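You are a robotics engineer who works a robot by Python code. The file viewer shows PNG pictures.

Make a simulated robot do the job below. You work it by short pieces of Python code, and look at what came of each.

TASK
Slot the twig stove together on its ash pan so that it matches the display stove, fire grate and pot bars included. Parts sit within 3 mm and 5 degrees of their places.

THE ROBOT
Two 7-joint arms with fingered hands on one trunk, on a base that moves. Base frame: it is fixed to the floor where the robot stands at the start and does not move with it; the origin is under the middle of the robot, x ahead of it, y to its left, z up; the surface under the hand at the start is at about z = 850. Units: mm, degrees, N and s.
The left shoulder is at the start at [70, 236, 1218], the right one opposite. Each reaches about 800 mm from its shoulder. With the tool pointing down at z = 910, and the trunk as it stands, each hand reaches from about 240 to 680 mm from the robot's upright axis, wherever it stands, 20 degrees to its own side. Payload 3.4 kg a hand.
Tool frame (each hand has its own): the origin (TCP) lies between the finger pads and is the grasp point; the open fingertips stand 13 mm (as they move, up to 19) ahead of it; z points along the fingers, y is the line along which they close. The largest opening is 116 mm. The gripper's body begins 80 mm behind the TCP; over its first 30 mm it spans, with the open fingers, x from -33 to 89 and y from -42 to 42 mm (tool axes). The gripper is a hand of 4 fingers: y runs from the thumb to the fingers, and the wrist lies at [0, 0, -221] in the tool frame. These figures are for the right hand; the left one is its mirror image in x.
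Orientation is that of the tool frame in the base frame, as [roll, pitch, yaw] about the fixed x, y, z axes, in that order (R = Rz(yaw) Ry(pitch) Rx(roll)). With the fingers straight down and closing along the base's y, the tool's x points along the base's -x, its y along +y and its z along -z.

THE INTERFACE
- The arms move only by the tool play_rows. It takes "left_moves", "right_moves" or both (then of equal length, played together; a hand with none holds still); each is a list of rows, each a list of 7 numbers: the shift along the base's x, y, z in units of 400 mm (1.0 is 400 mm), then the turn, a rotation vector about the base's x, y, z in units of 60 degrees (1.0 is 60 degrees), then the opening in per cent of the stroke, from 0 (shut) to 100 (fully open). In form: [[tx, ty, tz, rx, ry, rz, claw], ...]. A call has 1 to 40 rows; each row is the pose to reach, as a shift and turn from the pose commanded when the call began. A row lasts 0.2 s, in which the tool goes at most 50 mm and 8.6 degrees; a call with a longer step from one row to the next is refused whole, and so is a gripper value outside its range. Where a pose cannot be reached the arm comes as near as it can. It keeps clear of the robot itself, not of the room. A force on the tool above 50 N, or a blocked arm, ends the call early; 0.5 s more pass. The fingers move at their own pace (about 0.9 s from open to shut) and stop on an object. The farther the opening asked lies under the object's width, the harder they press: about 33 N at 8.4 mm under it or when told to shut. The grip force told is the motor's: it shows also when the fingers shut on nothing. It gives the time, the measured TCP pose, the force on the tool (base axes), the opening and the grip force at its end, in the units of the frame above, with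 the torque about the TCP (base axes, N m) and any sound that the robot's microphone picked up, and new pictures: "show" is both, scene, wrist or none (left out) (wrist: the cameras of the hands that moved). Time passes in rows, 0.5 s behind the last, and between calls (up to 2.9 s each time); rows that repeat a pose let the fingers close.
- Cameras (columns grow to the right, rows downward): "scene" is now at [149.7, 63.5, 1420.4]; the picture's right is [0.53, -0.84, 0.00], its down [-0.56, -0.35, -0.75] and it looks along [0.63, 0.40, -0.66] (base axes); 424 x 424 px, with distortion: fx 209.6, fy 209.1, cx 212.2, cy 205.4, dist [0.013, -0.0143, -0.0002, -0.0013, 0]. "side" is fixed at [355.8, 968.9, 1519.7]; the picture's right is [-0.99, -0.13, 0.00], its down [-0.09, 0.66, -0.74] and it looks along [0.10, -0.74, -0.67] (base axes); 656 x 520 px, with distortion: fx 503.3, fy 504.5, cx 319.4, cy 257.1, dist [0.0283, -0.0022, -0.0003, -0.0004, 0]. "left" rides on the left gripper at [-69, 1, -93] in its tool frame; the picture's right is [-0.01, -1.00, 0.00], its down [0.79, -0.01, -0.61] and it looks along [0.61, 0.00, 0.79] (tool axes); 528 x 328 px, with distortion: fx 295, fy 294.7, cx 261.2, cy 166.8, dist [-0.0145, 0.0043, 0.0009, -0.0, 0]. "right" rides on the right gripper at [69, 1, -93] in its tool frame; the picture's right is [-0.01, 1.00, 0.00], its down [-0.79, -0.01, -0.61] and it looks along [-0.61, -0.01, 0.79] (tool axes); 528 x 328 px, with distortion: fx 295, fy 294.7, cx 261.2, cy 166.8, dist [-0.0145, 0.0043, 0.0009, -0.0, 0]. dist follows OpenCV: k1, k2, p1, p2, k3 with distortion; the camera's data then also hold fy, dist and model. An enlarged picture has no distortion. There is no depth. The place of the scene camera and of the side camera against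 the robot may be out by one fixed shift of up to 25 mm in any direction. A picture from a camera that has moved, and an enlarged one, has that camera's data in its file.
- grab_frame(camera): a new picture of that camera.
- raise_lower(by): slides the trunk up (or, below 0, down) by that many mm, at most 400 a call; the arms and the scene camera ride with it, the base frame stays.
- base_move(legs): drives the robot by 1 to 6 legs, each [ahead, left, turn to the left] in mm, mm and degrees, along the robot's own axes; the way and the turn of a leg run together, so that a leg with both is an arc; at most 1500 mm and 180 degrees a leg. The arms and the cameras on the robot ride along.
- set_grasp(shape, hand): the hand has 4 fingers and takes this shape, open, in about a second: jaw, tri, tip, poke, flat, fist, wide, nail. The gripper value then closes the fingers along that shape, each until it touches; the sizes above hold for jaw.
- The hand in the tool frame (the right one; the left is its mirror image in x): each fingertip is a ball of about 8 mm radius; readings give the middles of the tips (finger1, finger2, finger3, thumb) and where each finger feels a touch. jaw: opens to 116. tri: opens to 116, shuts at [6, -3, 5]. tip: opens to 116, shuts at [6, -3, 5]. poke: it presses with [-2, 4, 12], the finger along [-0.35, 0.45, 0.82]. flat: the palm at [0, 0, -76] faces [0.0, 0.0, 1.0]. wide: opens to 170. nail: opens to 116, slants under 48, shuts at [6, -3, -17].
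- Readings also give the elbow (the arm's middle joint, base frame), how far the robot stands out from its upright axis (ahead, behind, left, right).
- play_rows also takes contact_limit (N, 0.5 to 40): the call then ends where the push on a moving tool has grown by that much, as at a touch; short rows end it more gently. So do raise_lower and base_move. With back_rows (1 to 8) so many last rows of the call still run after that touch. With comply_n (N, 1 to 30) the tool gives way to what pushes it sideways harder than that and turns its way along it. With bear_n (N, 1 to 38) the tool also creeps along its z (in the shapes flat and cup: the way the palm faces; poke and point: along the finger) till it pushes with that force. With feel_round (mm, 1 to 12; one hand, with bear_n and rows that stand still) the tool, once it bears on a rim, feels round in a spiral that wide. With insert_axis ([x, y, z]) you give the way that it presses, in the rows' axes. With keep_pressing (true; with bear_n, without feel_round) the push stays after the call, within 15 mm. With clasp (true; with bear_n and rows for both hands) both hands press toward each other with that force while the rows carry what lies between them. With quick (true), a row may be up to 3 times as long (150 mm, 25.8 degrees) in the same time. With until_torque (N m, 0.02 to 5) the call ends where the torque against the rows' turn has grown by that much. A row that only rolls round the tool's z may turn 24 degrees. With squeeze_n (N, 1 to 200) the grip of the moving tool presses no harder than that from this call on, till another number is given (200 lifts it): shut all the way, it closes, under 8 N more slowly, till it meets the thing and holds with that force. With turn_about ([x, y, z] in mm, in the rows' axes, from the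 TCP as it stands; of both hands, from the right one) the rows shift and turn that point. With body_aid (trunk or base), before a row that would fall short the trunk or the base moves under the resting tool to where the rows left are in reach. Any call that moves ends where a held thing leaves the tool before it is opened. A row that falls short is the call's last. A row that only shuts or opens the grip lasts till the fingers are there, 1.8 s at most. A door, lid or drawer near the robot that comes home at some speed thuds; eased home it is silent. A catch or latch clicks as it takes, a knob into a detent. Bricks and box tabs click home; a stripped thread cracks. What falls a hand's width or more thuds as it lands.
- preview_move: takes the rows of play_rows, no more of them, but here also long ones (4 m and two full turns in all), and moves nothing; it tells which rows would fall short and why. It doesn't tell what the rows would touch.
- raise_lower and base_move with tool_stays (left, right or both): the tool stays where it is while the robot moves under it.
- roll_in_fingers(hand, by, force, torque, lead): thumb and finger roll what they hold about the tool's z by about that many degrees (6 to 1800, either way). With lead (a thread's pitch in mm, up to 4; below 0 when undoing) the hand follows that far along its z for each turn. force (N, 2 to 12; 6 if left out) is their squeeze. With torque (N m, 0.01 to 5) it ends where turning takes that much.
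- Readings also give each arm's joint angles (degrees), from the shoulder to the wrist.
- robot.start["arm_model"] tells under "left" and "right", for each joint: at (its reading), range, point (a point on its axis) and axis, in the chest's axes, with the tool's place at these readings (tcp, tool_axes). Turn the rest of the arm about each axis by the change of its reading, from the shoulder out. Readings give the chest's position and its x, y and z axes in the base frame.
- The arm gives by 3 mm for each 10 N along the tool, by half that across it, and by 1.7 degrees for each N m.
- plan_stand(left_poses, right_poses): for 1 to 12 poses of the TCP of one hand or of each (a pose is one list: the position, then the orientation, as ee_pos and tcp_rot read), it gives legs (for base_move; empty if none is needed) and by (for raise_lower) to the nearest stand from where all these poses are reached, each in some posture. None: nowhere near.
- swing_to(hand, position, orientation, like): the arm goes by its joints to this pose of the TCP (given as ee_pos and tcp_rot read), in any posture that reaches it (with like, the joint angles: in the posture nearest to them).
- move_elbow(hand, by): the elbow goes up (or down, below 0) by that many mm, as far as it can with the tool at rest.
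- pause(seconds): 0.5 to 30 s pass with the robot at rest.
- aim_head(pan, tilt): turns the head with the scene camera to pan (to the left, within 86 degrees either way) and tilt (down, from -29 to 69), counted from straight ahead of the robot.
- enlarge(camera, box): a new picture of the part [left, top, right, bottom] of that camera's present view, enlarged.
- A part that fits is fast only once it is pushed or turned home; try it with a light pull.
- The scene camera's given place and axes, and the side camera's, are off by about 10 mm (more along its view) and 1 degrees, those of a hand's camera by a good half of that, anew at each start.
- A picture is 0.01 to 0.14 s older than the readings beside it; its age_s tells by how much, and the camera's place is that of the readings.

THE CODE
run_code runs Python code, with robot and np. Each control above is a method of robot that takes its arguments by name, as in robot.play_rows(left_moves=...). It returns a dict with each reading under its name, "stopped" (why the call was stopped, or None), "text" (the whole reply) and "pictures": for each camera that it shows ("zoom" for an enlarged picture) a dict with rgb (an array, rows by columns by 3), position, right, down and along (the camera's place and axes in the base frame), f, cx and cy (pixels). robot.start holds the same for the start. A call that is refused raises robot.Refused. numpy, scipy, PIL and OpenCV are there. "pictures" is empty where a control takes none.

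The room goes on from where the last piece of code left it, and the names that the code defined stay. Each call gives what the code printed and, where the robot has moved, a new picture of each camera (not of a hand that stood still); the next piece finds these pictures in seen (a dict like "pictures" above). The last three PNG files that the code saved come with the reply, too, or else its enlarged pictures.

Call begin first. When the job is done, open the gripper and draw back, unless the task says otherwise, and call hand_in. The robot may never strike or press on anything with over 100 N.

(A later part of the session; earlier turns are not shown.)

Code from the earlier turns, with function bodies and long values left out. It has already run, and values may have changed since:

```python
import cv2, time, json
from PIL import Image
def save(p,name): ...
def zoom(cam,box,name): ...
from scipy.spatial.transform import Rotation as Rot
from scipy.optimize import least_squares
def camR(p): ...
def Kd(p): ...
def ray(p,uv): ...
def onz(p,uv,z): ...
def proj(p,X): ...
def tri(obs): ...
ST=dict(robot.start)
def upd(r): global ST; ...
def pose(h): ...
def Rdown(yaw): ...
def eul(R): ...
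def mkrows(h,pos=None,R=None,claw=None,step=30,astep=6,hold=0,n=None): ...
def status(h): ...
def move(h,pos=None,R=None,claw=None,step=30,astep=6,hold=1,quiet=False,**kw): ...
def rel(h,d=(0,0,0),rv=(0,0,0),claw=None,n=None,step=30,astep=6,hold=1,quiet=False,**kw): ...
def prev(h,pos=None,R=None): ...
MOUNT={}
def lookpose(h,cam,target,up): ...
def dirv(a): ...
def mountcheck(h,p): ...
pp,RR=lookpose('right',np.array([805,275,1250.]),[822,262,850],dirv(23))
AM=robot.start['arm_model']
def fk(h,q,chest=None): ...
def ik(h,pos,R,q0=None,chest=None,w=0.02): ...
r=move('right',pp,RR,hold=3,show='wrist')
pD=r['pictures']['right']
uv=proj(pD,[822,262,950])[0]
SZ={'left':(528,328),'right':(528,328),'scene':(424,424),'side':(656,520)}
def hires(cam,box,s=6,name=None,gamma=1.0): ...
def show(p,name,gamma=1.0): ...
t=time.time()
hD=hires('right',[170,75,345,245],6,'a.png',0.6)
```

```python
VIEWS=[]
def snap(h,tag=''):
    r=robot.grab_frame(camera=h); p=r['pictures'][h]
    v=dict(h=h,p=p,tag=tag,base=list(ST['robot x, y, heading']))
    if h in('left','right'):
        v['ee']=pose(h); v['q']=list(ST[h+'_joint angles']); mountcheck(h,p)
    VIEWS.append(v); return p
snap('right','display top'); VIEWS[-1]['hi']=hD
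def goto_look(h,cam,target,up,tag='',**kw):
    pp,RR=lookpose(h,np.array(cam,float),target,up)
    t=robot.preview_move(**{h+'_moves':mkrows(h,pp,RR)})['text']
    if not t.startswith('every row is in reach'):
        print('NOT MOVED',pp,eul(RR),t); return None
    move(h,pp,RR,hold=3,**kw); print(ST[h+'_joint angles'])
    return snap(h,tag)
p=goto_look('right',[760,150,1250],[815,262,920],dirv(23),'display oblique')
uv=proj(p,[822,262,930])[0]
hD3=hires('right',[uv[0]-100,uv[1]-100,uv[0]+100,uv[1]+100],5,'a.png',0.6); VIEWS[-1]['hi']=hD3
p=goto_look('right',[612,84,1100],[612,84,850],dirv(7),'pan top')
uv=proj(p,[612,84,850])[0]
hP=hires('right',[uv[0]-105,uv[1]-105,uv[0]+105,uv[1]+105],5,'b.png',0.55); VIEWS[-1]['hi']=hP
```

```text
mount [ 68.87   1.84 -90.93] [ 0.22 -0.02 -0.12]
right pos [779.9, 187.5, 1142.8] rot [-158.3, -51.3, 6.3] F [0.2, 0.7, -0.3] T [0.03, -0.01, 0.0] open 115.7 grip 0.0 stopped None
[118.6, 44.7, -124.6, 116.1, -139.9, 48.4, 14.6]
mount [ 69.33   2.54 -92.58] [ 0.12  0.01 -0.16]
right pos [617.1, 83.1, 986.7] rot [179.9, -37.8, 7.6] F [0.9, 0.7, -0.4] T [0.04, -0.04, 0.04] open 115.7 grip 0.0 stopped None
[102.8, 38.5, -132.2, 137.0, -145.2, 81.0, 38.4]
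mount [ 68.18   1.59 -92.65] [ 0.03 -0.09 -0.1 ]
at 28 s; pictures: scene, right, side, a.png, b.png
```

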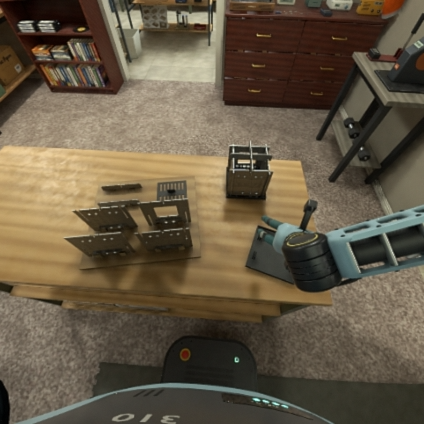

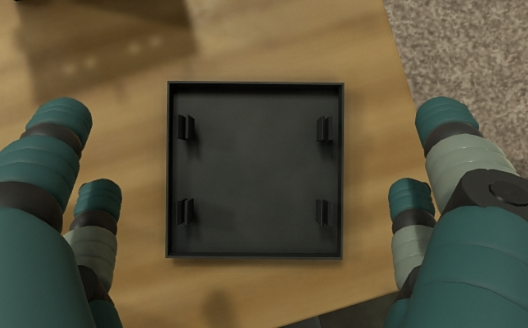

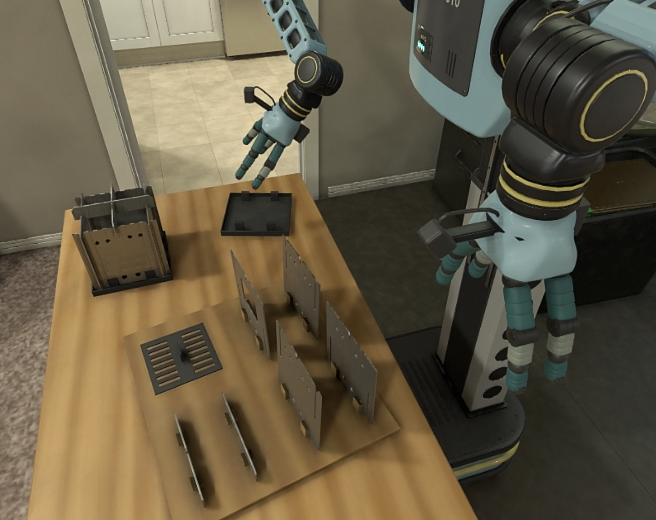

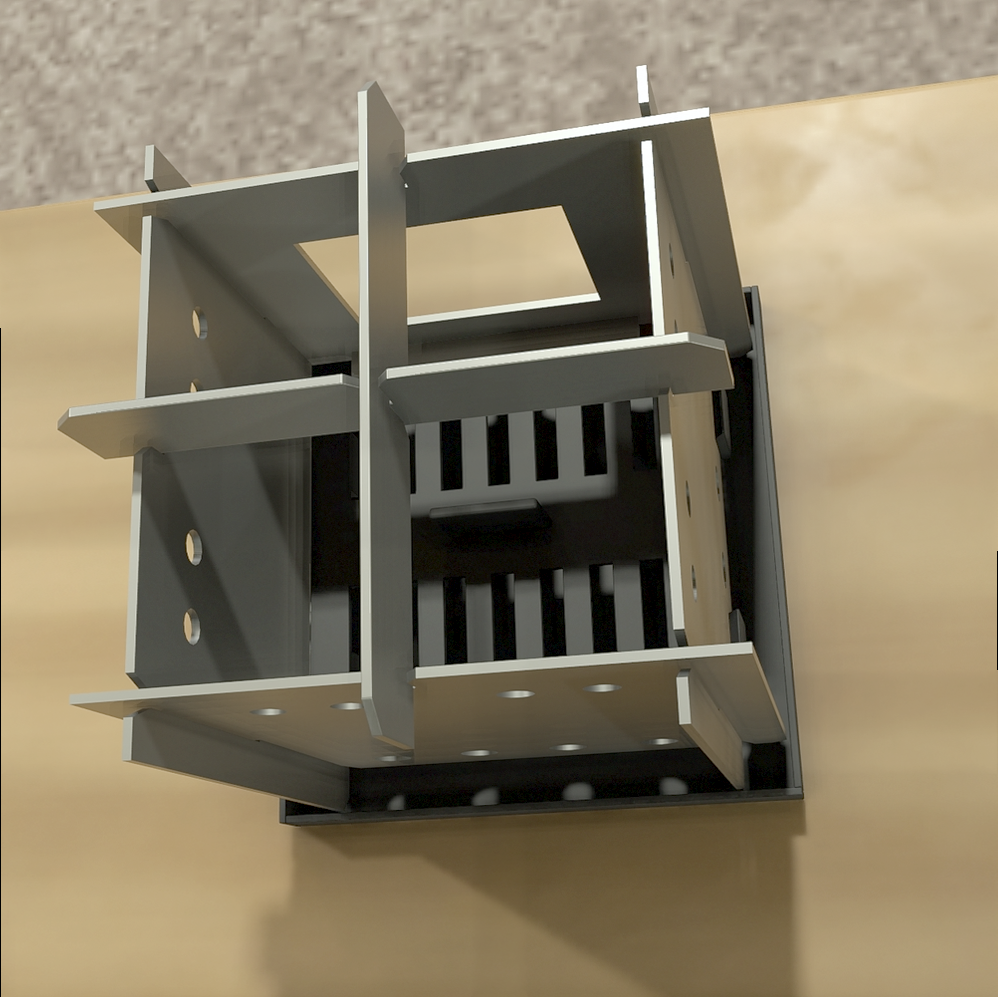

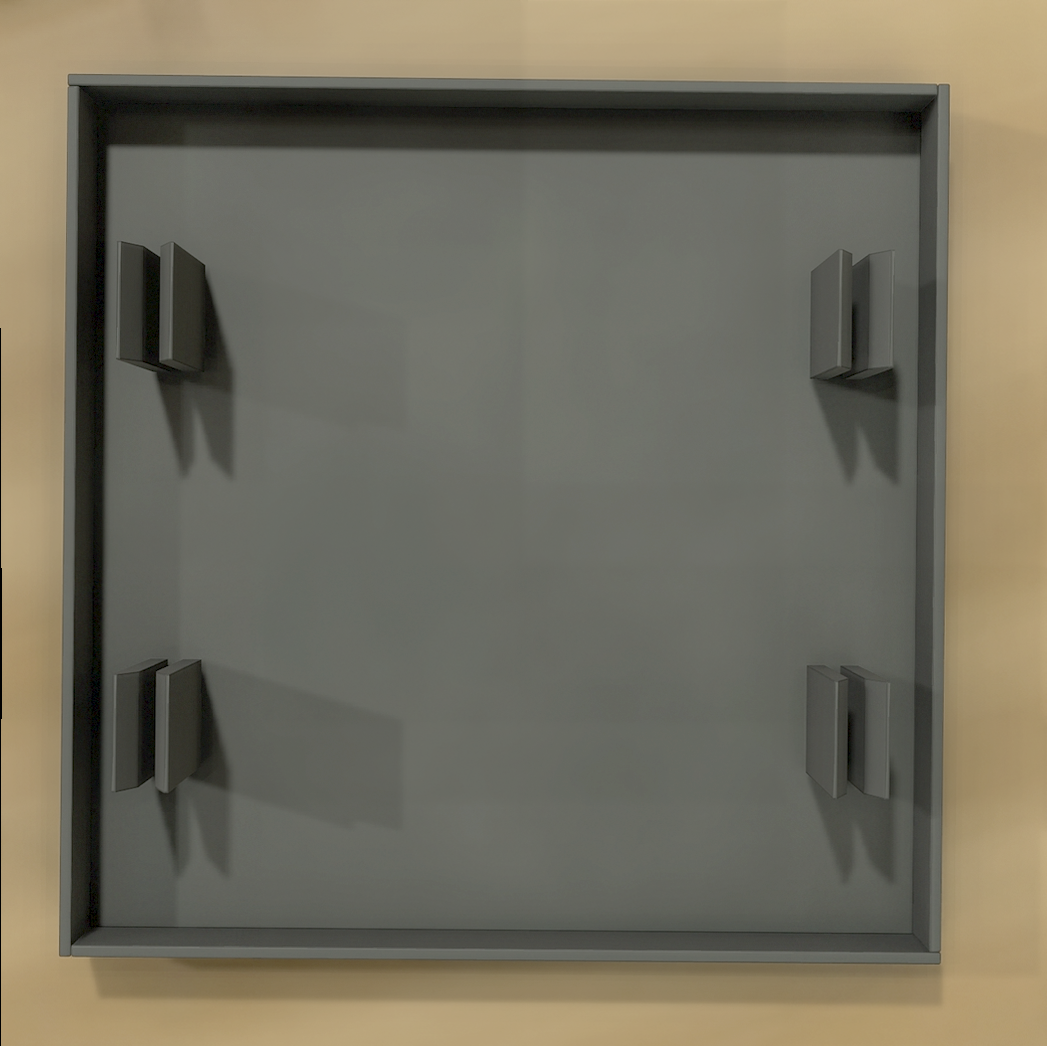

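```python
PC=np.array([612,84,860.])
def bbox(p,pts,m=8):
    uv=proj(p,pts); return [uv[:,0].min()-m,uv[:,1].min()-m,uv[:,0].max()+m,uv[:,1].max()+m]
def boxpts(c,yaw,sx,sy,z0,z1):
    return np.array([[*(np.array(c[:2])+a*sx*dirv(yaw)[:2]+b*sy*dirv(yaw+90)[:2]),z] for a in(-1,1) for b in(-1,1) for z in(z0,z1)])
panbox=boxpts(PC,7,74,74,850,880)
def lookhi(h,cam,target,up,box,name,s=4,tag='',gamma=0.6):
    p=goto_look(h,cam,target,up,tag)
    if p is None: return None
    hi=hires(h,bbox(p,box),s,name,gamma); VIEWS[-1]['hi']=hi; return hi
hP2=lookhi('right',[630,-90,1090],PC,[0,0,1],panbox,'a.png',tag='pan from right')
```

```text
NOT MOVED [ 623.23  -19.45 1000.11] [177.91669372037782, -74.60057029377542, 98.11107219763598] right hand would fall short: row 4, 5, 6, 7, 8, 9, 10, 11, 12, 13, 14, 15, 16 (row 4: joint 3, 5 at its end (1 is at the shoulder); short by 8.0 mm and 6.0 degrees; another posture of the arm reaches the last pose; with body_aid the robot looks for a place from which the rows are in reach)
right fingertips at the last pose, as now bent (base frame): [[686.0, -3.0, 1018.0], [687.0, -14.0, 981.0], [556.0, -28.0, 980.0], [555.0, -17.0, 1016.0]]
at 28 s; pictures: scene, side
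```

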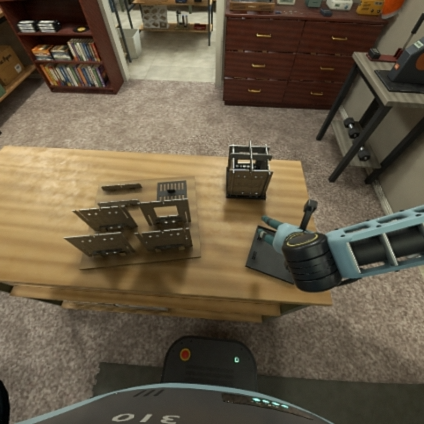

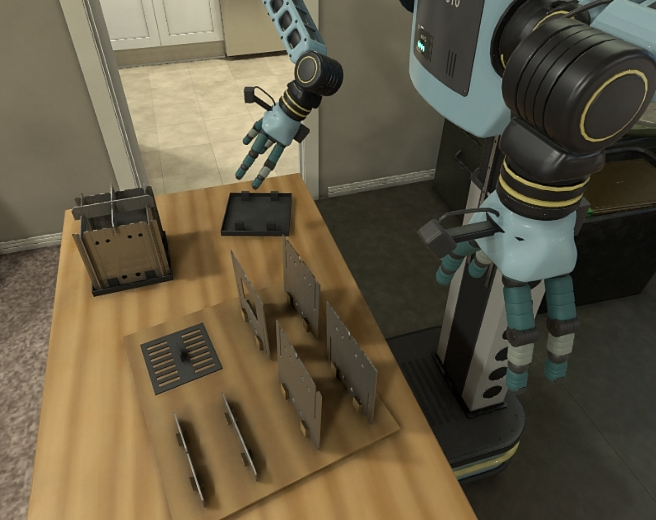

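```python
def downlook(h,target,yaw,dist,box,name,s=4,tag='',gamma=0.6,tilt=0):
    R=Rdown(yaw)*Rot.from_euler('y',tilt,degrees=True)
    a=(R*MOUNT[h][1]).apply([0,0,1]); cam=np.array(target)-a*dist; pp=cam-R.apply(MOUNT[h][0])
    t=robot.preview_move(**{h+'_moves':mkrows(h,pp,R)})['text']
    if not t.startswith('every row is in reach'):
        print('NOT MOVED',pp,eul(R),t); return None
    move(h,pp,R,hold=3); print(ST[h+'_joint angles'])
    p=snap(h,tag); hi=hires(h,bbox(p,box),s,name,gamma); VIEWS[-1]['hi']=hi; return hi
move('right',[630,60,1060],Rdown(170))
hP2=downlook('right',PC,97,300,panbox,'a.png',s=5,tag='pan from right')
hP3=downlook('right',PC,20,330,panbox,'b.png',s=5,tag='pan from near')
```

```text
right pos [628.3, 58.8, 1060.1] rot [-179.9, 0.5, -9.8] F [0.0, -0.6, 0.0] T [0.01, -0.01, 0.02] open 115.7 grip 0.0 stopped None
right pos [624.8, -30.7, 1005.0] rot [179.6, 0.1, -82.8] F [-0.4, -0.4, -0.4] T [-0.02, 0.05, -0.03] open 115.7 grip 0.2 stopped None
[110.2, 73.0, -124.1, 127.1, -95.6, 73.7, 69.5]
mount [ 67.96   0.79 -93.32] [0.07 0.04 0.13]
right pos [488.3, 41.6, 1030.8] rot [-179.8, -0.9, -159.0] F [-0.3, -0.1, 0.7] T [-0.03, -0.01, -0.02] open 115.7 grip 0.1 stopped None
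[49.4, 54.9, -62.4, 146.1, -109.5, 104.1, 175.3]
mount [ 69.33   0.34 -92.52] [ 0.02  0.08 -0.11]
at 39 s; pictures: scene, right, side, a.png, b.png
```

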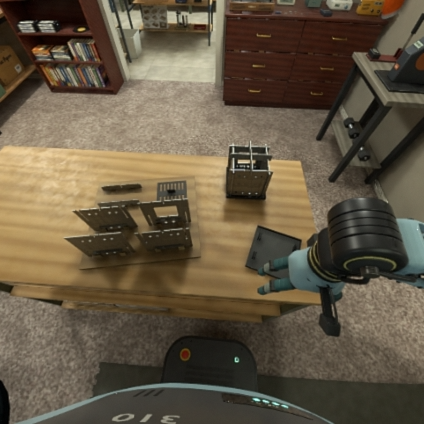

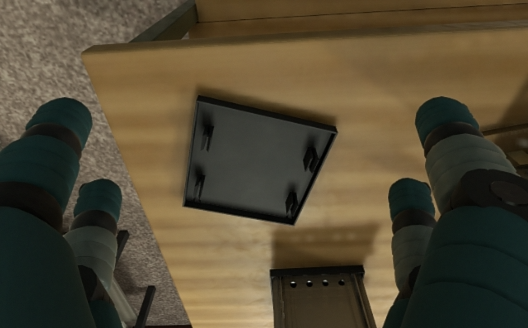

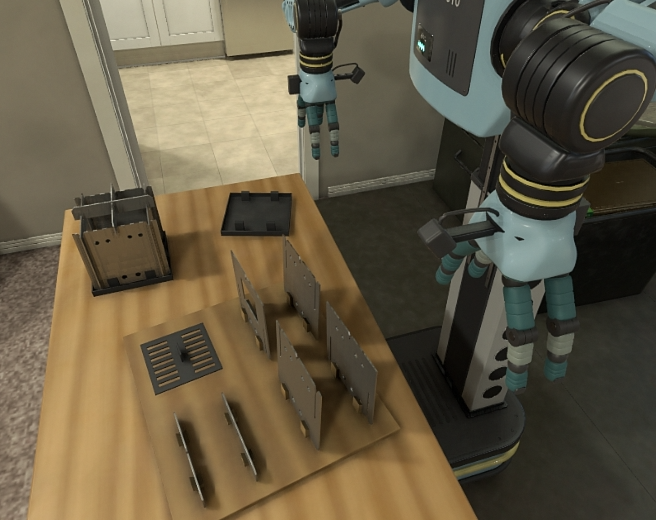

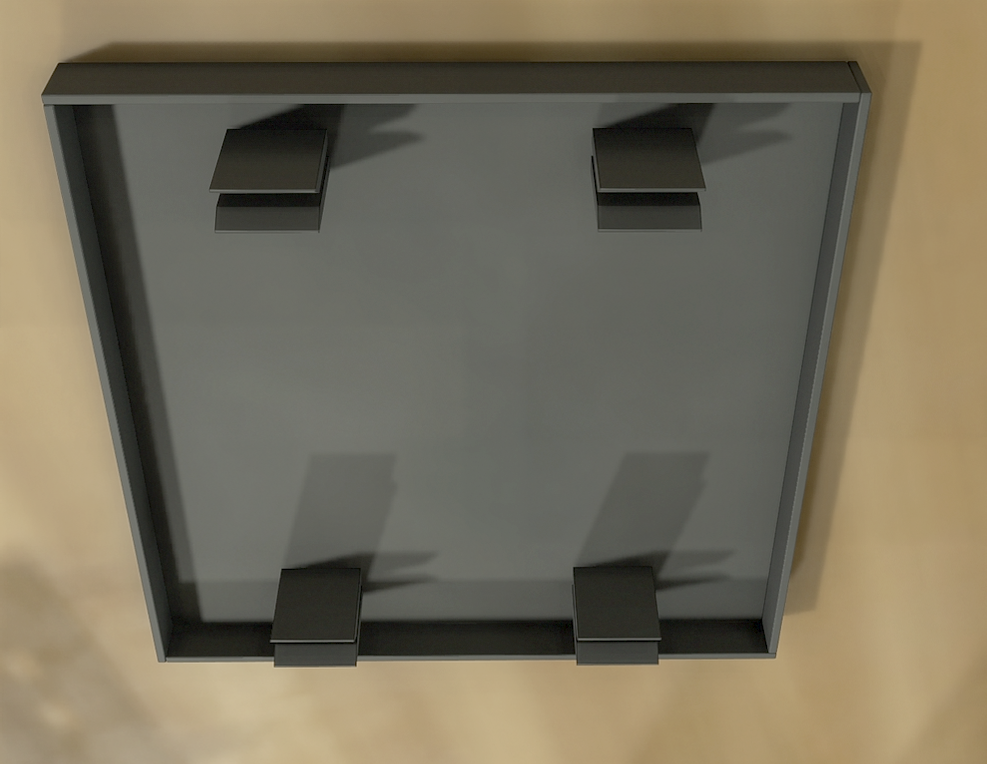

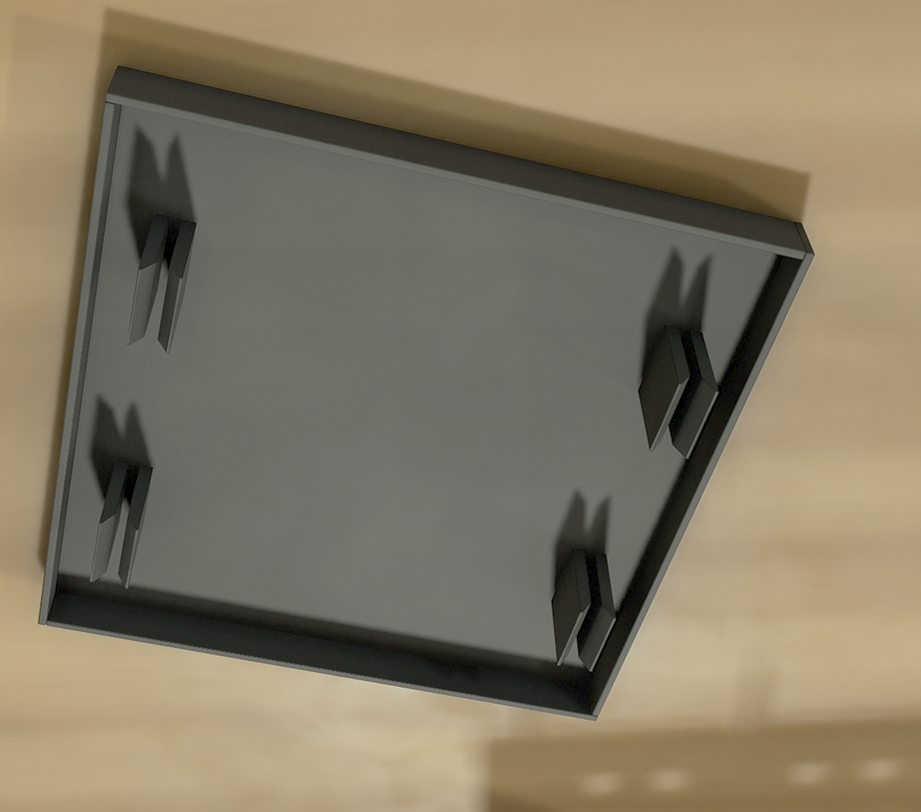

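```python
hD4=hires('right',[255,255,385,328],5,None); VIEWS[-1]['hi2']=hD4
move('right',[600,-20,1130],Rdown(60))
dispbox=boxpts([822,262],23,75,75,850,1005)
p=snap('right','display from right'); print(bbox(p,dispbox))
move('left',[400,560,1200],Rdown(100)); print(ST['left_joint angles'])
move('left',[400,520,1180],Rdown(170)); print(ST['left_joint angles'])
p=snap('left','tray')
```

```text
right pos [598.6, -19.0, 1130.4] rot [179.8, 0.3, -121.2] F [-1.3, -0.1, -0.4] T [-0.01, 0.03, 0.01] open 115.7 grip 0.0 stopped None
mount [ 69.25   0.41 -92.16] [ 0.03  0.04 -0.12]
[np.float64(155.27171408424078), np.float64(175.43379158231338), np.float64(312.2318582855917), np.float64(345.3748019513084)]
left pos [399.3, 559.3, 1201.4] rot [179.7, 0.2, -80.1] F [-0.8, -0.1, 0.4] T [0.01, 0.02, 0.01] open 115.7 grip 0.0 stopped None
[-0.1, 131.9, 3.8, 113.3, -50.6, 75.6, 7.0]
left pos [399.4, 518.7, 1178.4] rot [-179.7, 0.2, -10.0] F [-0.9, -0.4, 0.2] T [0.03, 0.0, -0.04] open 115.7 grip 0.1 stopped None
[-1.5, 128.2, 8.1, 121.6, -55.2, 73.9, 87.2]
mount [-69.68   0.07 -91.66] [-0.   -0.03 -0.1 ]
at 49 s; pictures: scene, right, left, side, 097_zoom.png, 098_zoom.png, 099_zoom.png
```

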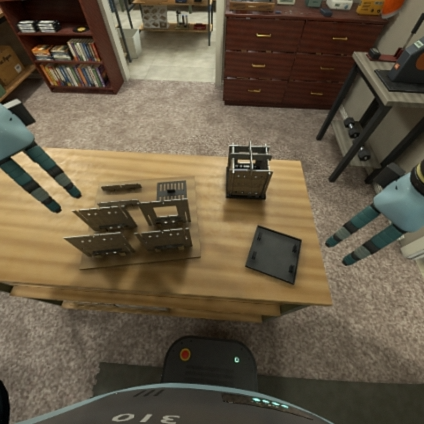

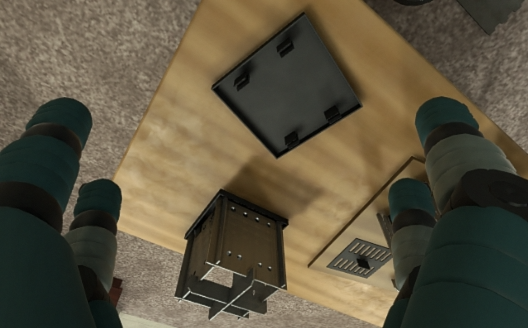

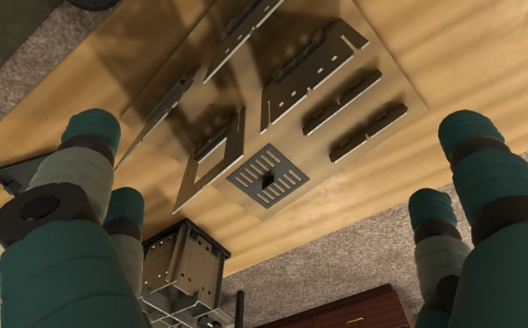

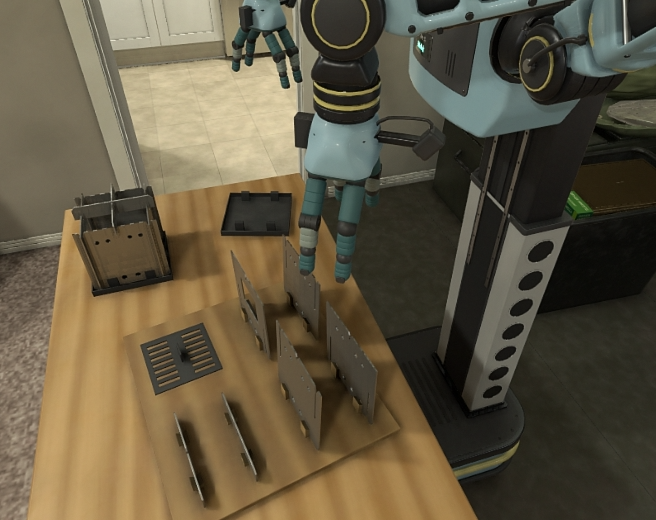

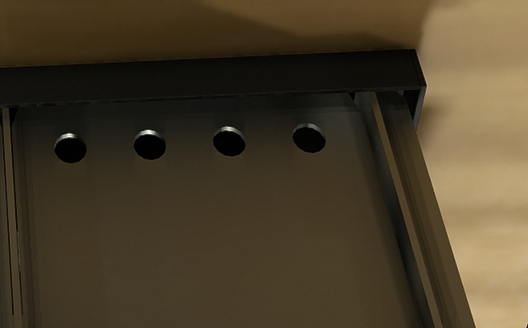

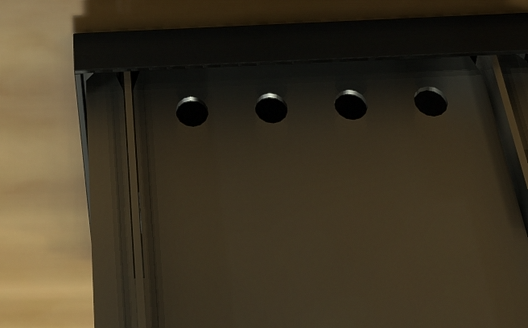

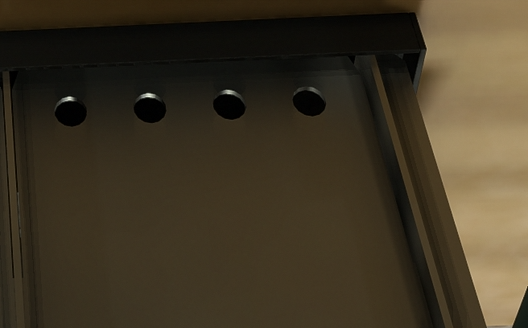

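```python
VIEWS[-2]['hi']=hires('right',[165,5,370,328],4,None)
VIEWS[-1]['hi']=hires('left',[110,0,420,225],4,'a.png',0.6)
move('left',[375,420,1090],Rdown(213.5),hold=3); print(ST['left_joint angles'])
p=snap('left','tray front')
VIEWS[-1]['hi']=hires('left',[60,0,470,260],3.5,'b.png',0.6)
```

```text
left pos [374.4, 419.8, 1090.5] rot [179.9, 0.3, 33.4] F [-0.2, 0.3, -0.2] T [0.0, 0.04, 0.0] open 115.7 grip 0.1 stopped None
[-12.6, 133.9, 12.3, 141.8, -65.0, 54.0, 154.2]
mount [-68.13   0.47 -91.54] [0.13 0.04 0.09]
at 51 s; pictures: scene, left, side, a.png, b.png
```

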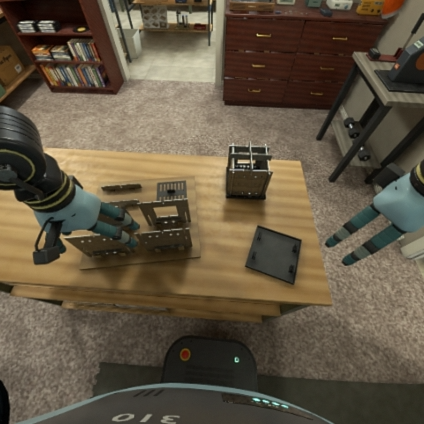

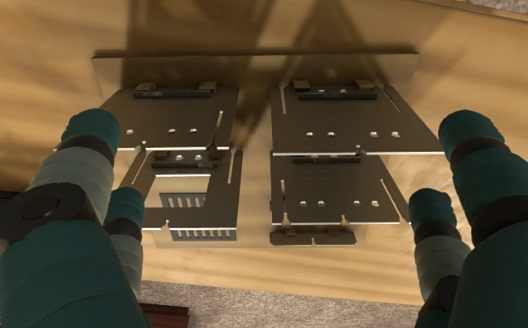

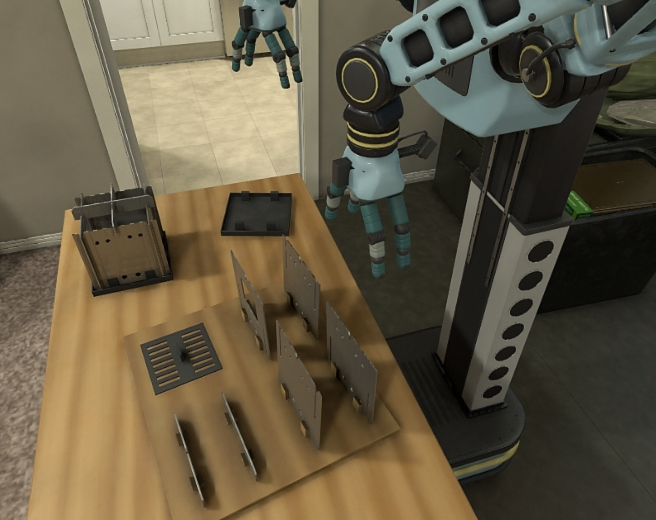

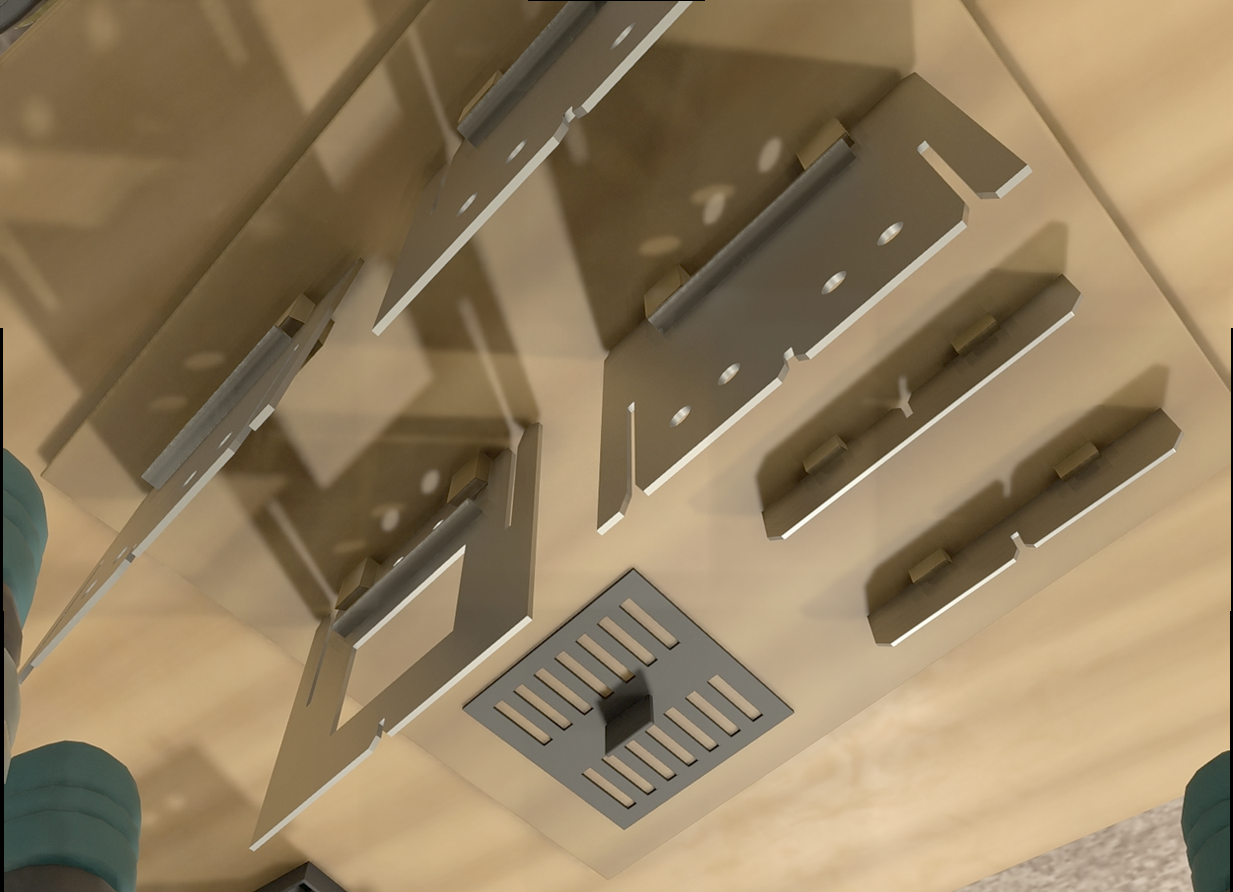

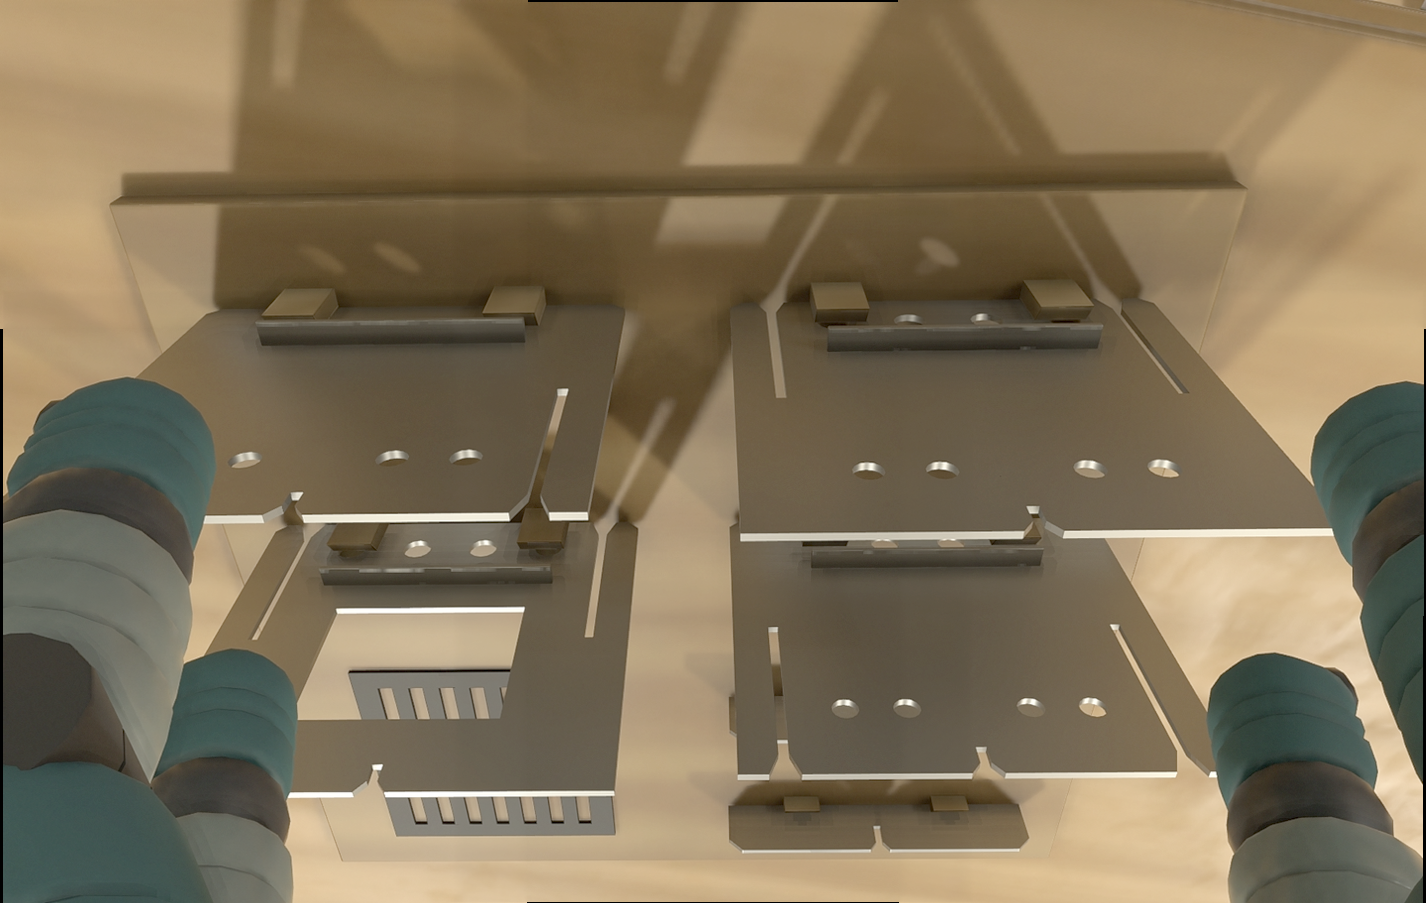

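```python
move('left',[480,560,1120],Rdown(150))
move('left',[470,570,1090],Rdown(123.5),hold=3); print(ST['left_joint angles'])
p=snap('left','tray from left')
VIEWS[-1]['hi']=hires('left',[90,0,440,270],3.5,'a.png',0.6)
R=Rdown(33.5)*Rot.from_euler('y',-15,degrees=True); print(R.apply([0,0,1]))
prev('left',[640,540,1080],R);
```

```text
left pos [480.5, 560.2, 1118.7] rot [179.8, -0.3, -30.0] F [0.6, 0.3, -0.5] T [0.01, 0.06, -0.04] open 115.7 grip 0.0 stopped None
left pos [468.6, 572.4, 1092.0] rot [179.9, -0.3, -56.4] F [-0.4, 0.0, -0.7] T [-0.02, -0.01, -0.01] open 115.7 grip 0.0 stopped None
[-40.1, 121.8, 32.1, 103.2, -69.7, 71.3, 39.7]
mount [-67.53   0.6  -91.65] [ 0.14 -0.01 -0.02]
[ 0.22  0.14 -0.97]
left hand would fall short: row 13, 14, 15, 16 (row 13: joint 1, 2 at its end (1 is at the shoulder); short by 13.0 mm and 6.0 degrees; another posture of the arm reaches the last pose; with body_aid the robot looks for a place from which the rows are in reach)
left fingertips at the last pose, as now bent (base frame): [[621.0, 604.0, 1079.0], [590.0, 584.0, 1069.0], [663.0, 474.0, 1070.0], [694.0, 494.0, 1080.0]]
at 56 s; pictures: scene, left, side, a.png
```

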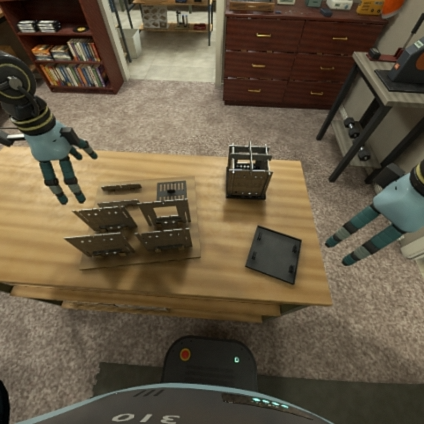

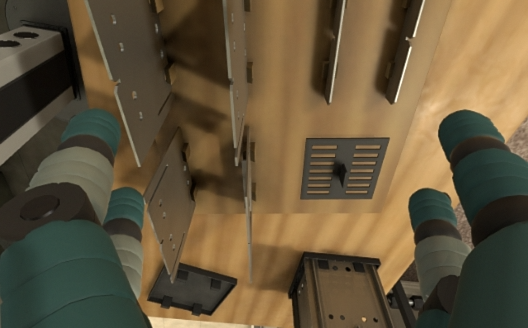

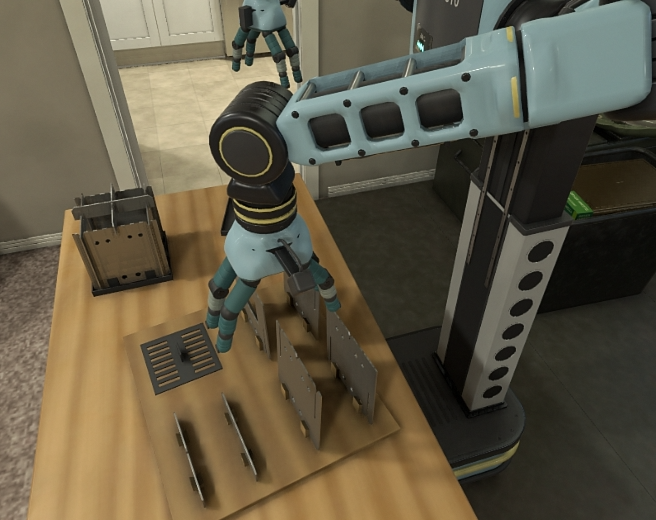

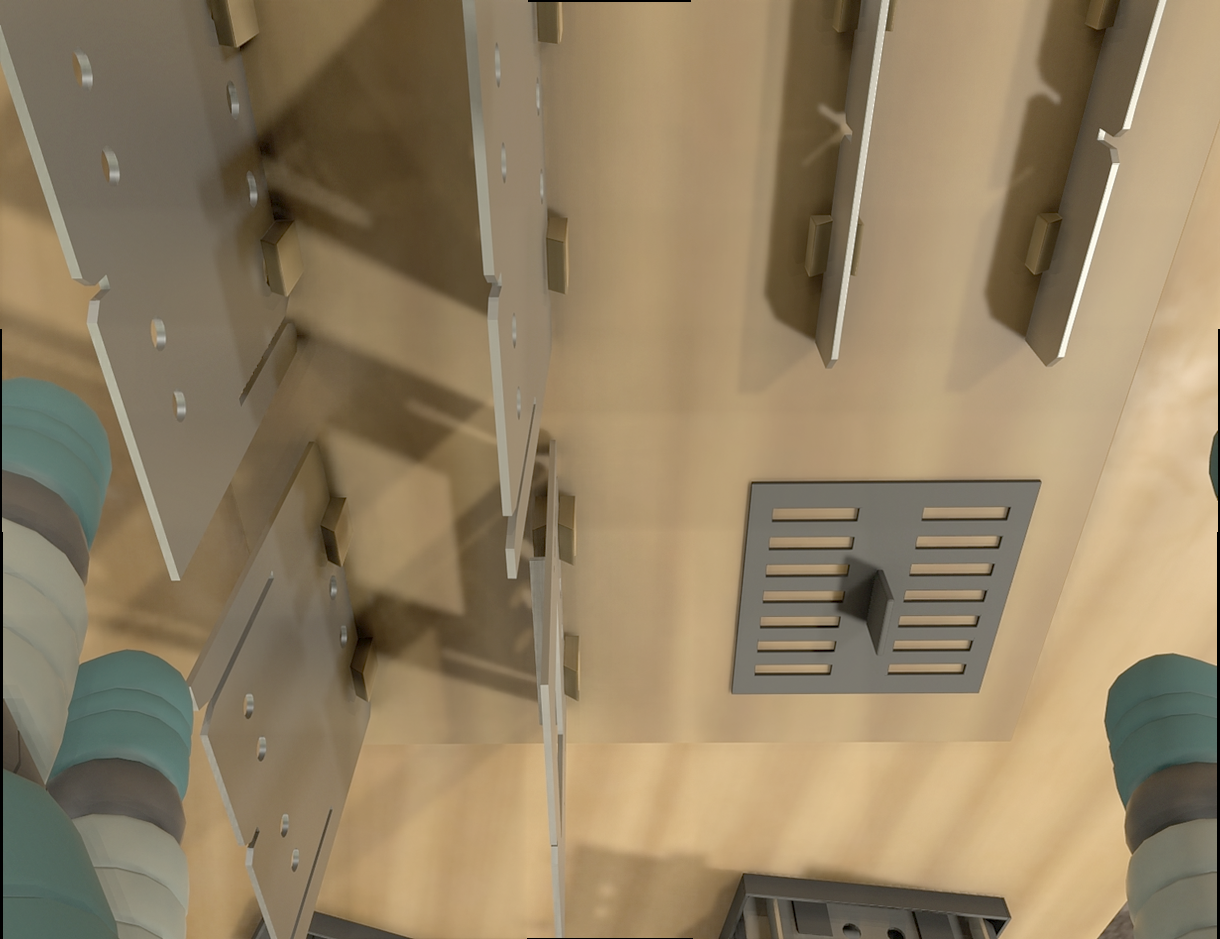

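```python
print(ST['left_elbow'])
r=upd(robot.move_elbow(hand='left',by=-100)); print(ST['left_elbow'],ST['left_joint angles'])
R=Rdown(50)*Rot.from_euler('y',-15,degrees=True)
t=prev('left',[620,530,1080],R)
if t['text'].startswith('every'):
    move('left',[620,530,1080],R,hold=3); print(ST['left_joint angles'],ST['left_elbow'])
    p=snap('left','tray from far')
    VIEWS[-1]['hi']=hires('left',[90,0,440,300],3.5,'a.png',0.6)
```

```text
[129.2, 556.0, 1404.6]
[120.3, 576.2, 1347.8] [-60.4, 112.5, 59.5, 103.4, -81.0, 82.9, 42.8]
left hand would fall short: row 11, 12, 13 (row 11: joint 1, 2 at its end (1 is at the shoulder); short by 8.0 mm and 3.0 degrees; another posture of the arm reaches the last pose; with body_aid the robot looks for a place from which the rows are in reach)
left fingertips at the last pose, as now bent (base frame): [[582.0, 587.0, 1081.0], [559.0, 559.0, 1071.0], [660.0, 474.0, 1072.0], [684.0, 502.0, 1081.0]]
at 57 s; pictures: scene, side
```

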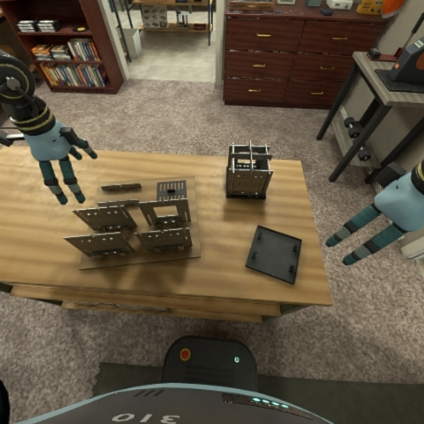

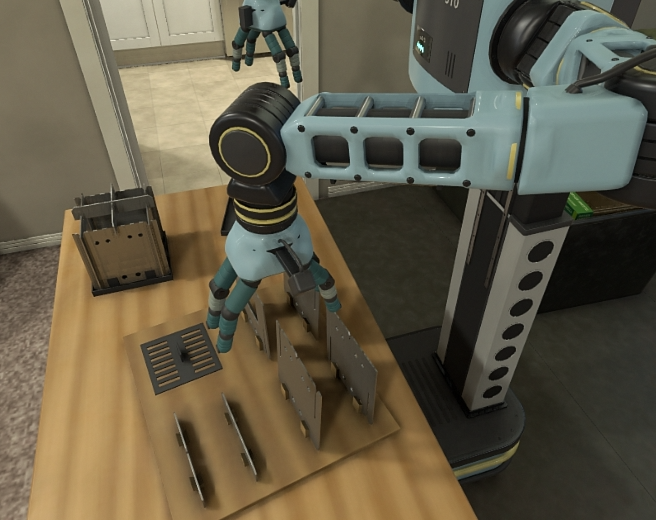

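```python
move('left',[440,590,1190],Rdown(110)); q=np.array(ST['left_joint angles']); print(q)
q2=q.copy(); q2[0]+=180; q2[1]=180-q2[1]; q2[2]-=180
qs,e=ik('left',pose('left')[0],pose('left')[1],np.r_[110,60,-110,q[3:]]); print(qs,e)
for s in np.linspace(0,1,6):
    a,b,pts=fk('left',q+(qs-q)*s); print(a,b.apply([0,0,1]),pts[3])
```

```text
left pos [441.4, 589.0, 1191.1] rot [-180.0, -0.2, -69.9] F [-0.3, -0.7, -0.3] T [-0.04, -0.02, -0.01] open 115.7 grip 0.1 stopped None
[-39.6 110.4  52.6 101.8 -73.2  95.3  24.6]
[ 121.58   71.37 -103.92   99.85  -78.06  102.3    25.55] 0.0017231921221854745
[ 438.06  586.96 1183.55] [ 0.  0. -1.] [ 134.61  583.26 1367.24]
[ 380.89  639.77 1188.2 ] [ 0.04 -0.01 -1.  ] [  79.68  577.42 1356.05]
[ 362.1   645.22 1165.68] [ 0.09 -0.12 -0.99] [  59.26  577.78 1318.96]
[ 387.39  620.11 1148.42] [ 0.11 -0.2  -0.97] [  78.49  585.17 1290.16]
[ 424.68  591.32 1157.04] [ 0.07 -0.18 -0.98] [ 117.66  592.56 1296.5 ]
[ 441.4  589.  1191.1] [ 0. -0. -1.] [ 144.7   589.69 1341.73]
at 58 s; pictures: scene, left, side
```

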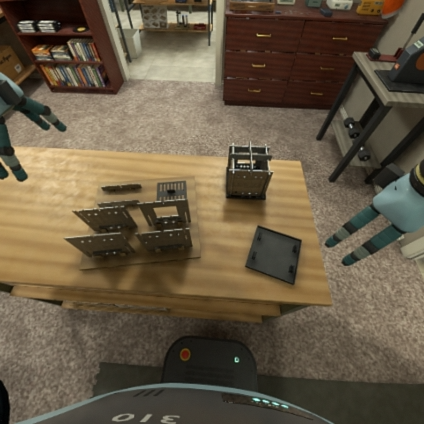

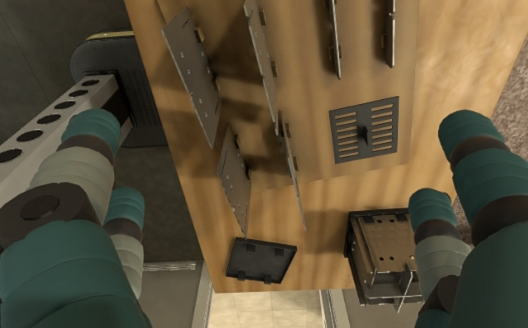

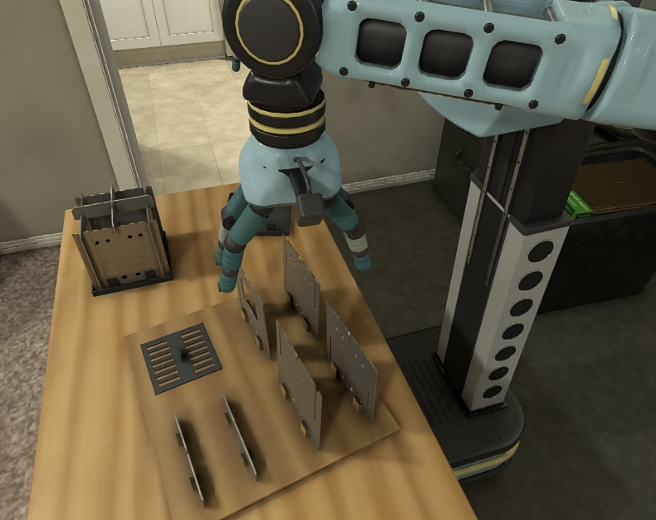

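```python
p=snap('left','high from left'); VIEWS[-1]['hi']=hires('left',[150,0,430,300],4,None)
p0,R0=pose('left')
r=upd(robot.swing_to(hand='left',position=list(map(float,p0)),orientation=eul(R0),like=list(map(float,qs)))); status('left'); print(ST['left_joint angles'],ST['left_elbow'])
R=Rdown(40)*Rot.from_euler('y',-15,degrees=True)
t=prev('left',[620,530,1080],R)
if t['text'].startswith('every'):
    move('left',[620,530,1080],R,hold=3); print(ST['left_joint angles'],ST['left_elbow'])
    p=snap('left','tray from far')
    VIEWS[-1]['hi']=hires('left',[90,0,440,300],3.5,'a.png',0.6)
```

```text
mount [-68.3    1.3  -92.84] [ 0.18 -0.02 -0.13]
left pos [440.0, 590.2, 1192.4] rot [179.8, -0.4, -69.7] F [-0.5, 0.2, 0.5] T [0.02, 0.01, -0.01] open 115.7 grip 0.0 stopped None
[126.4, 71.5, -110.4, 100.9, -76.8, 100.2, 25.8] [96.8, 571.3, 1355.7]
every row is in reach
left fingertips at the last pose, as now bent (base frame): [[594.0, 592.0, 1079.0], [566.0, 569.0, 1069.0], [651.0, 467.0, 1069.0], [679.0, 491.0, 1079.0]]
left pos [622.8, 529.0, 1078.4] rot [-180.0, 15.0, -140.0] F [0.6, 0.1, 0.4] T [0.02, 0.04, 0.01] open 115.7 grip 0.0 stopped None
[106.2, 42.6, -111.2, 87.1, -92.2, 71.7, -28.4] [239.8, 540.9, 1352.9]
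mount [-66.05   1.56 -93.18] [ 0.1  -0.05 -0.13]
at 67 s; pictures: scene, left, side, a.png
```

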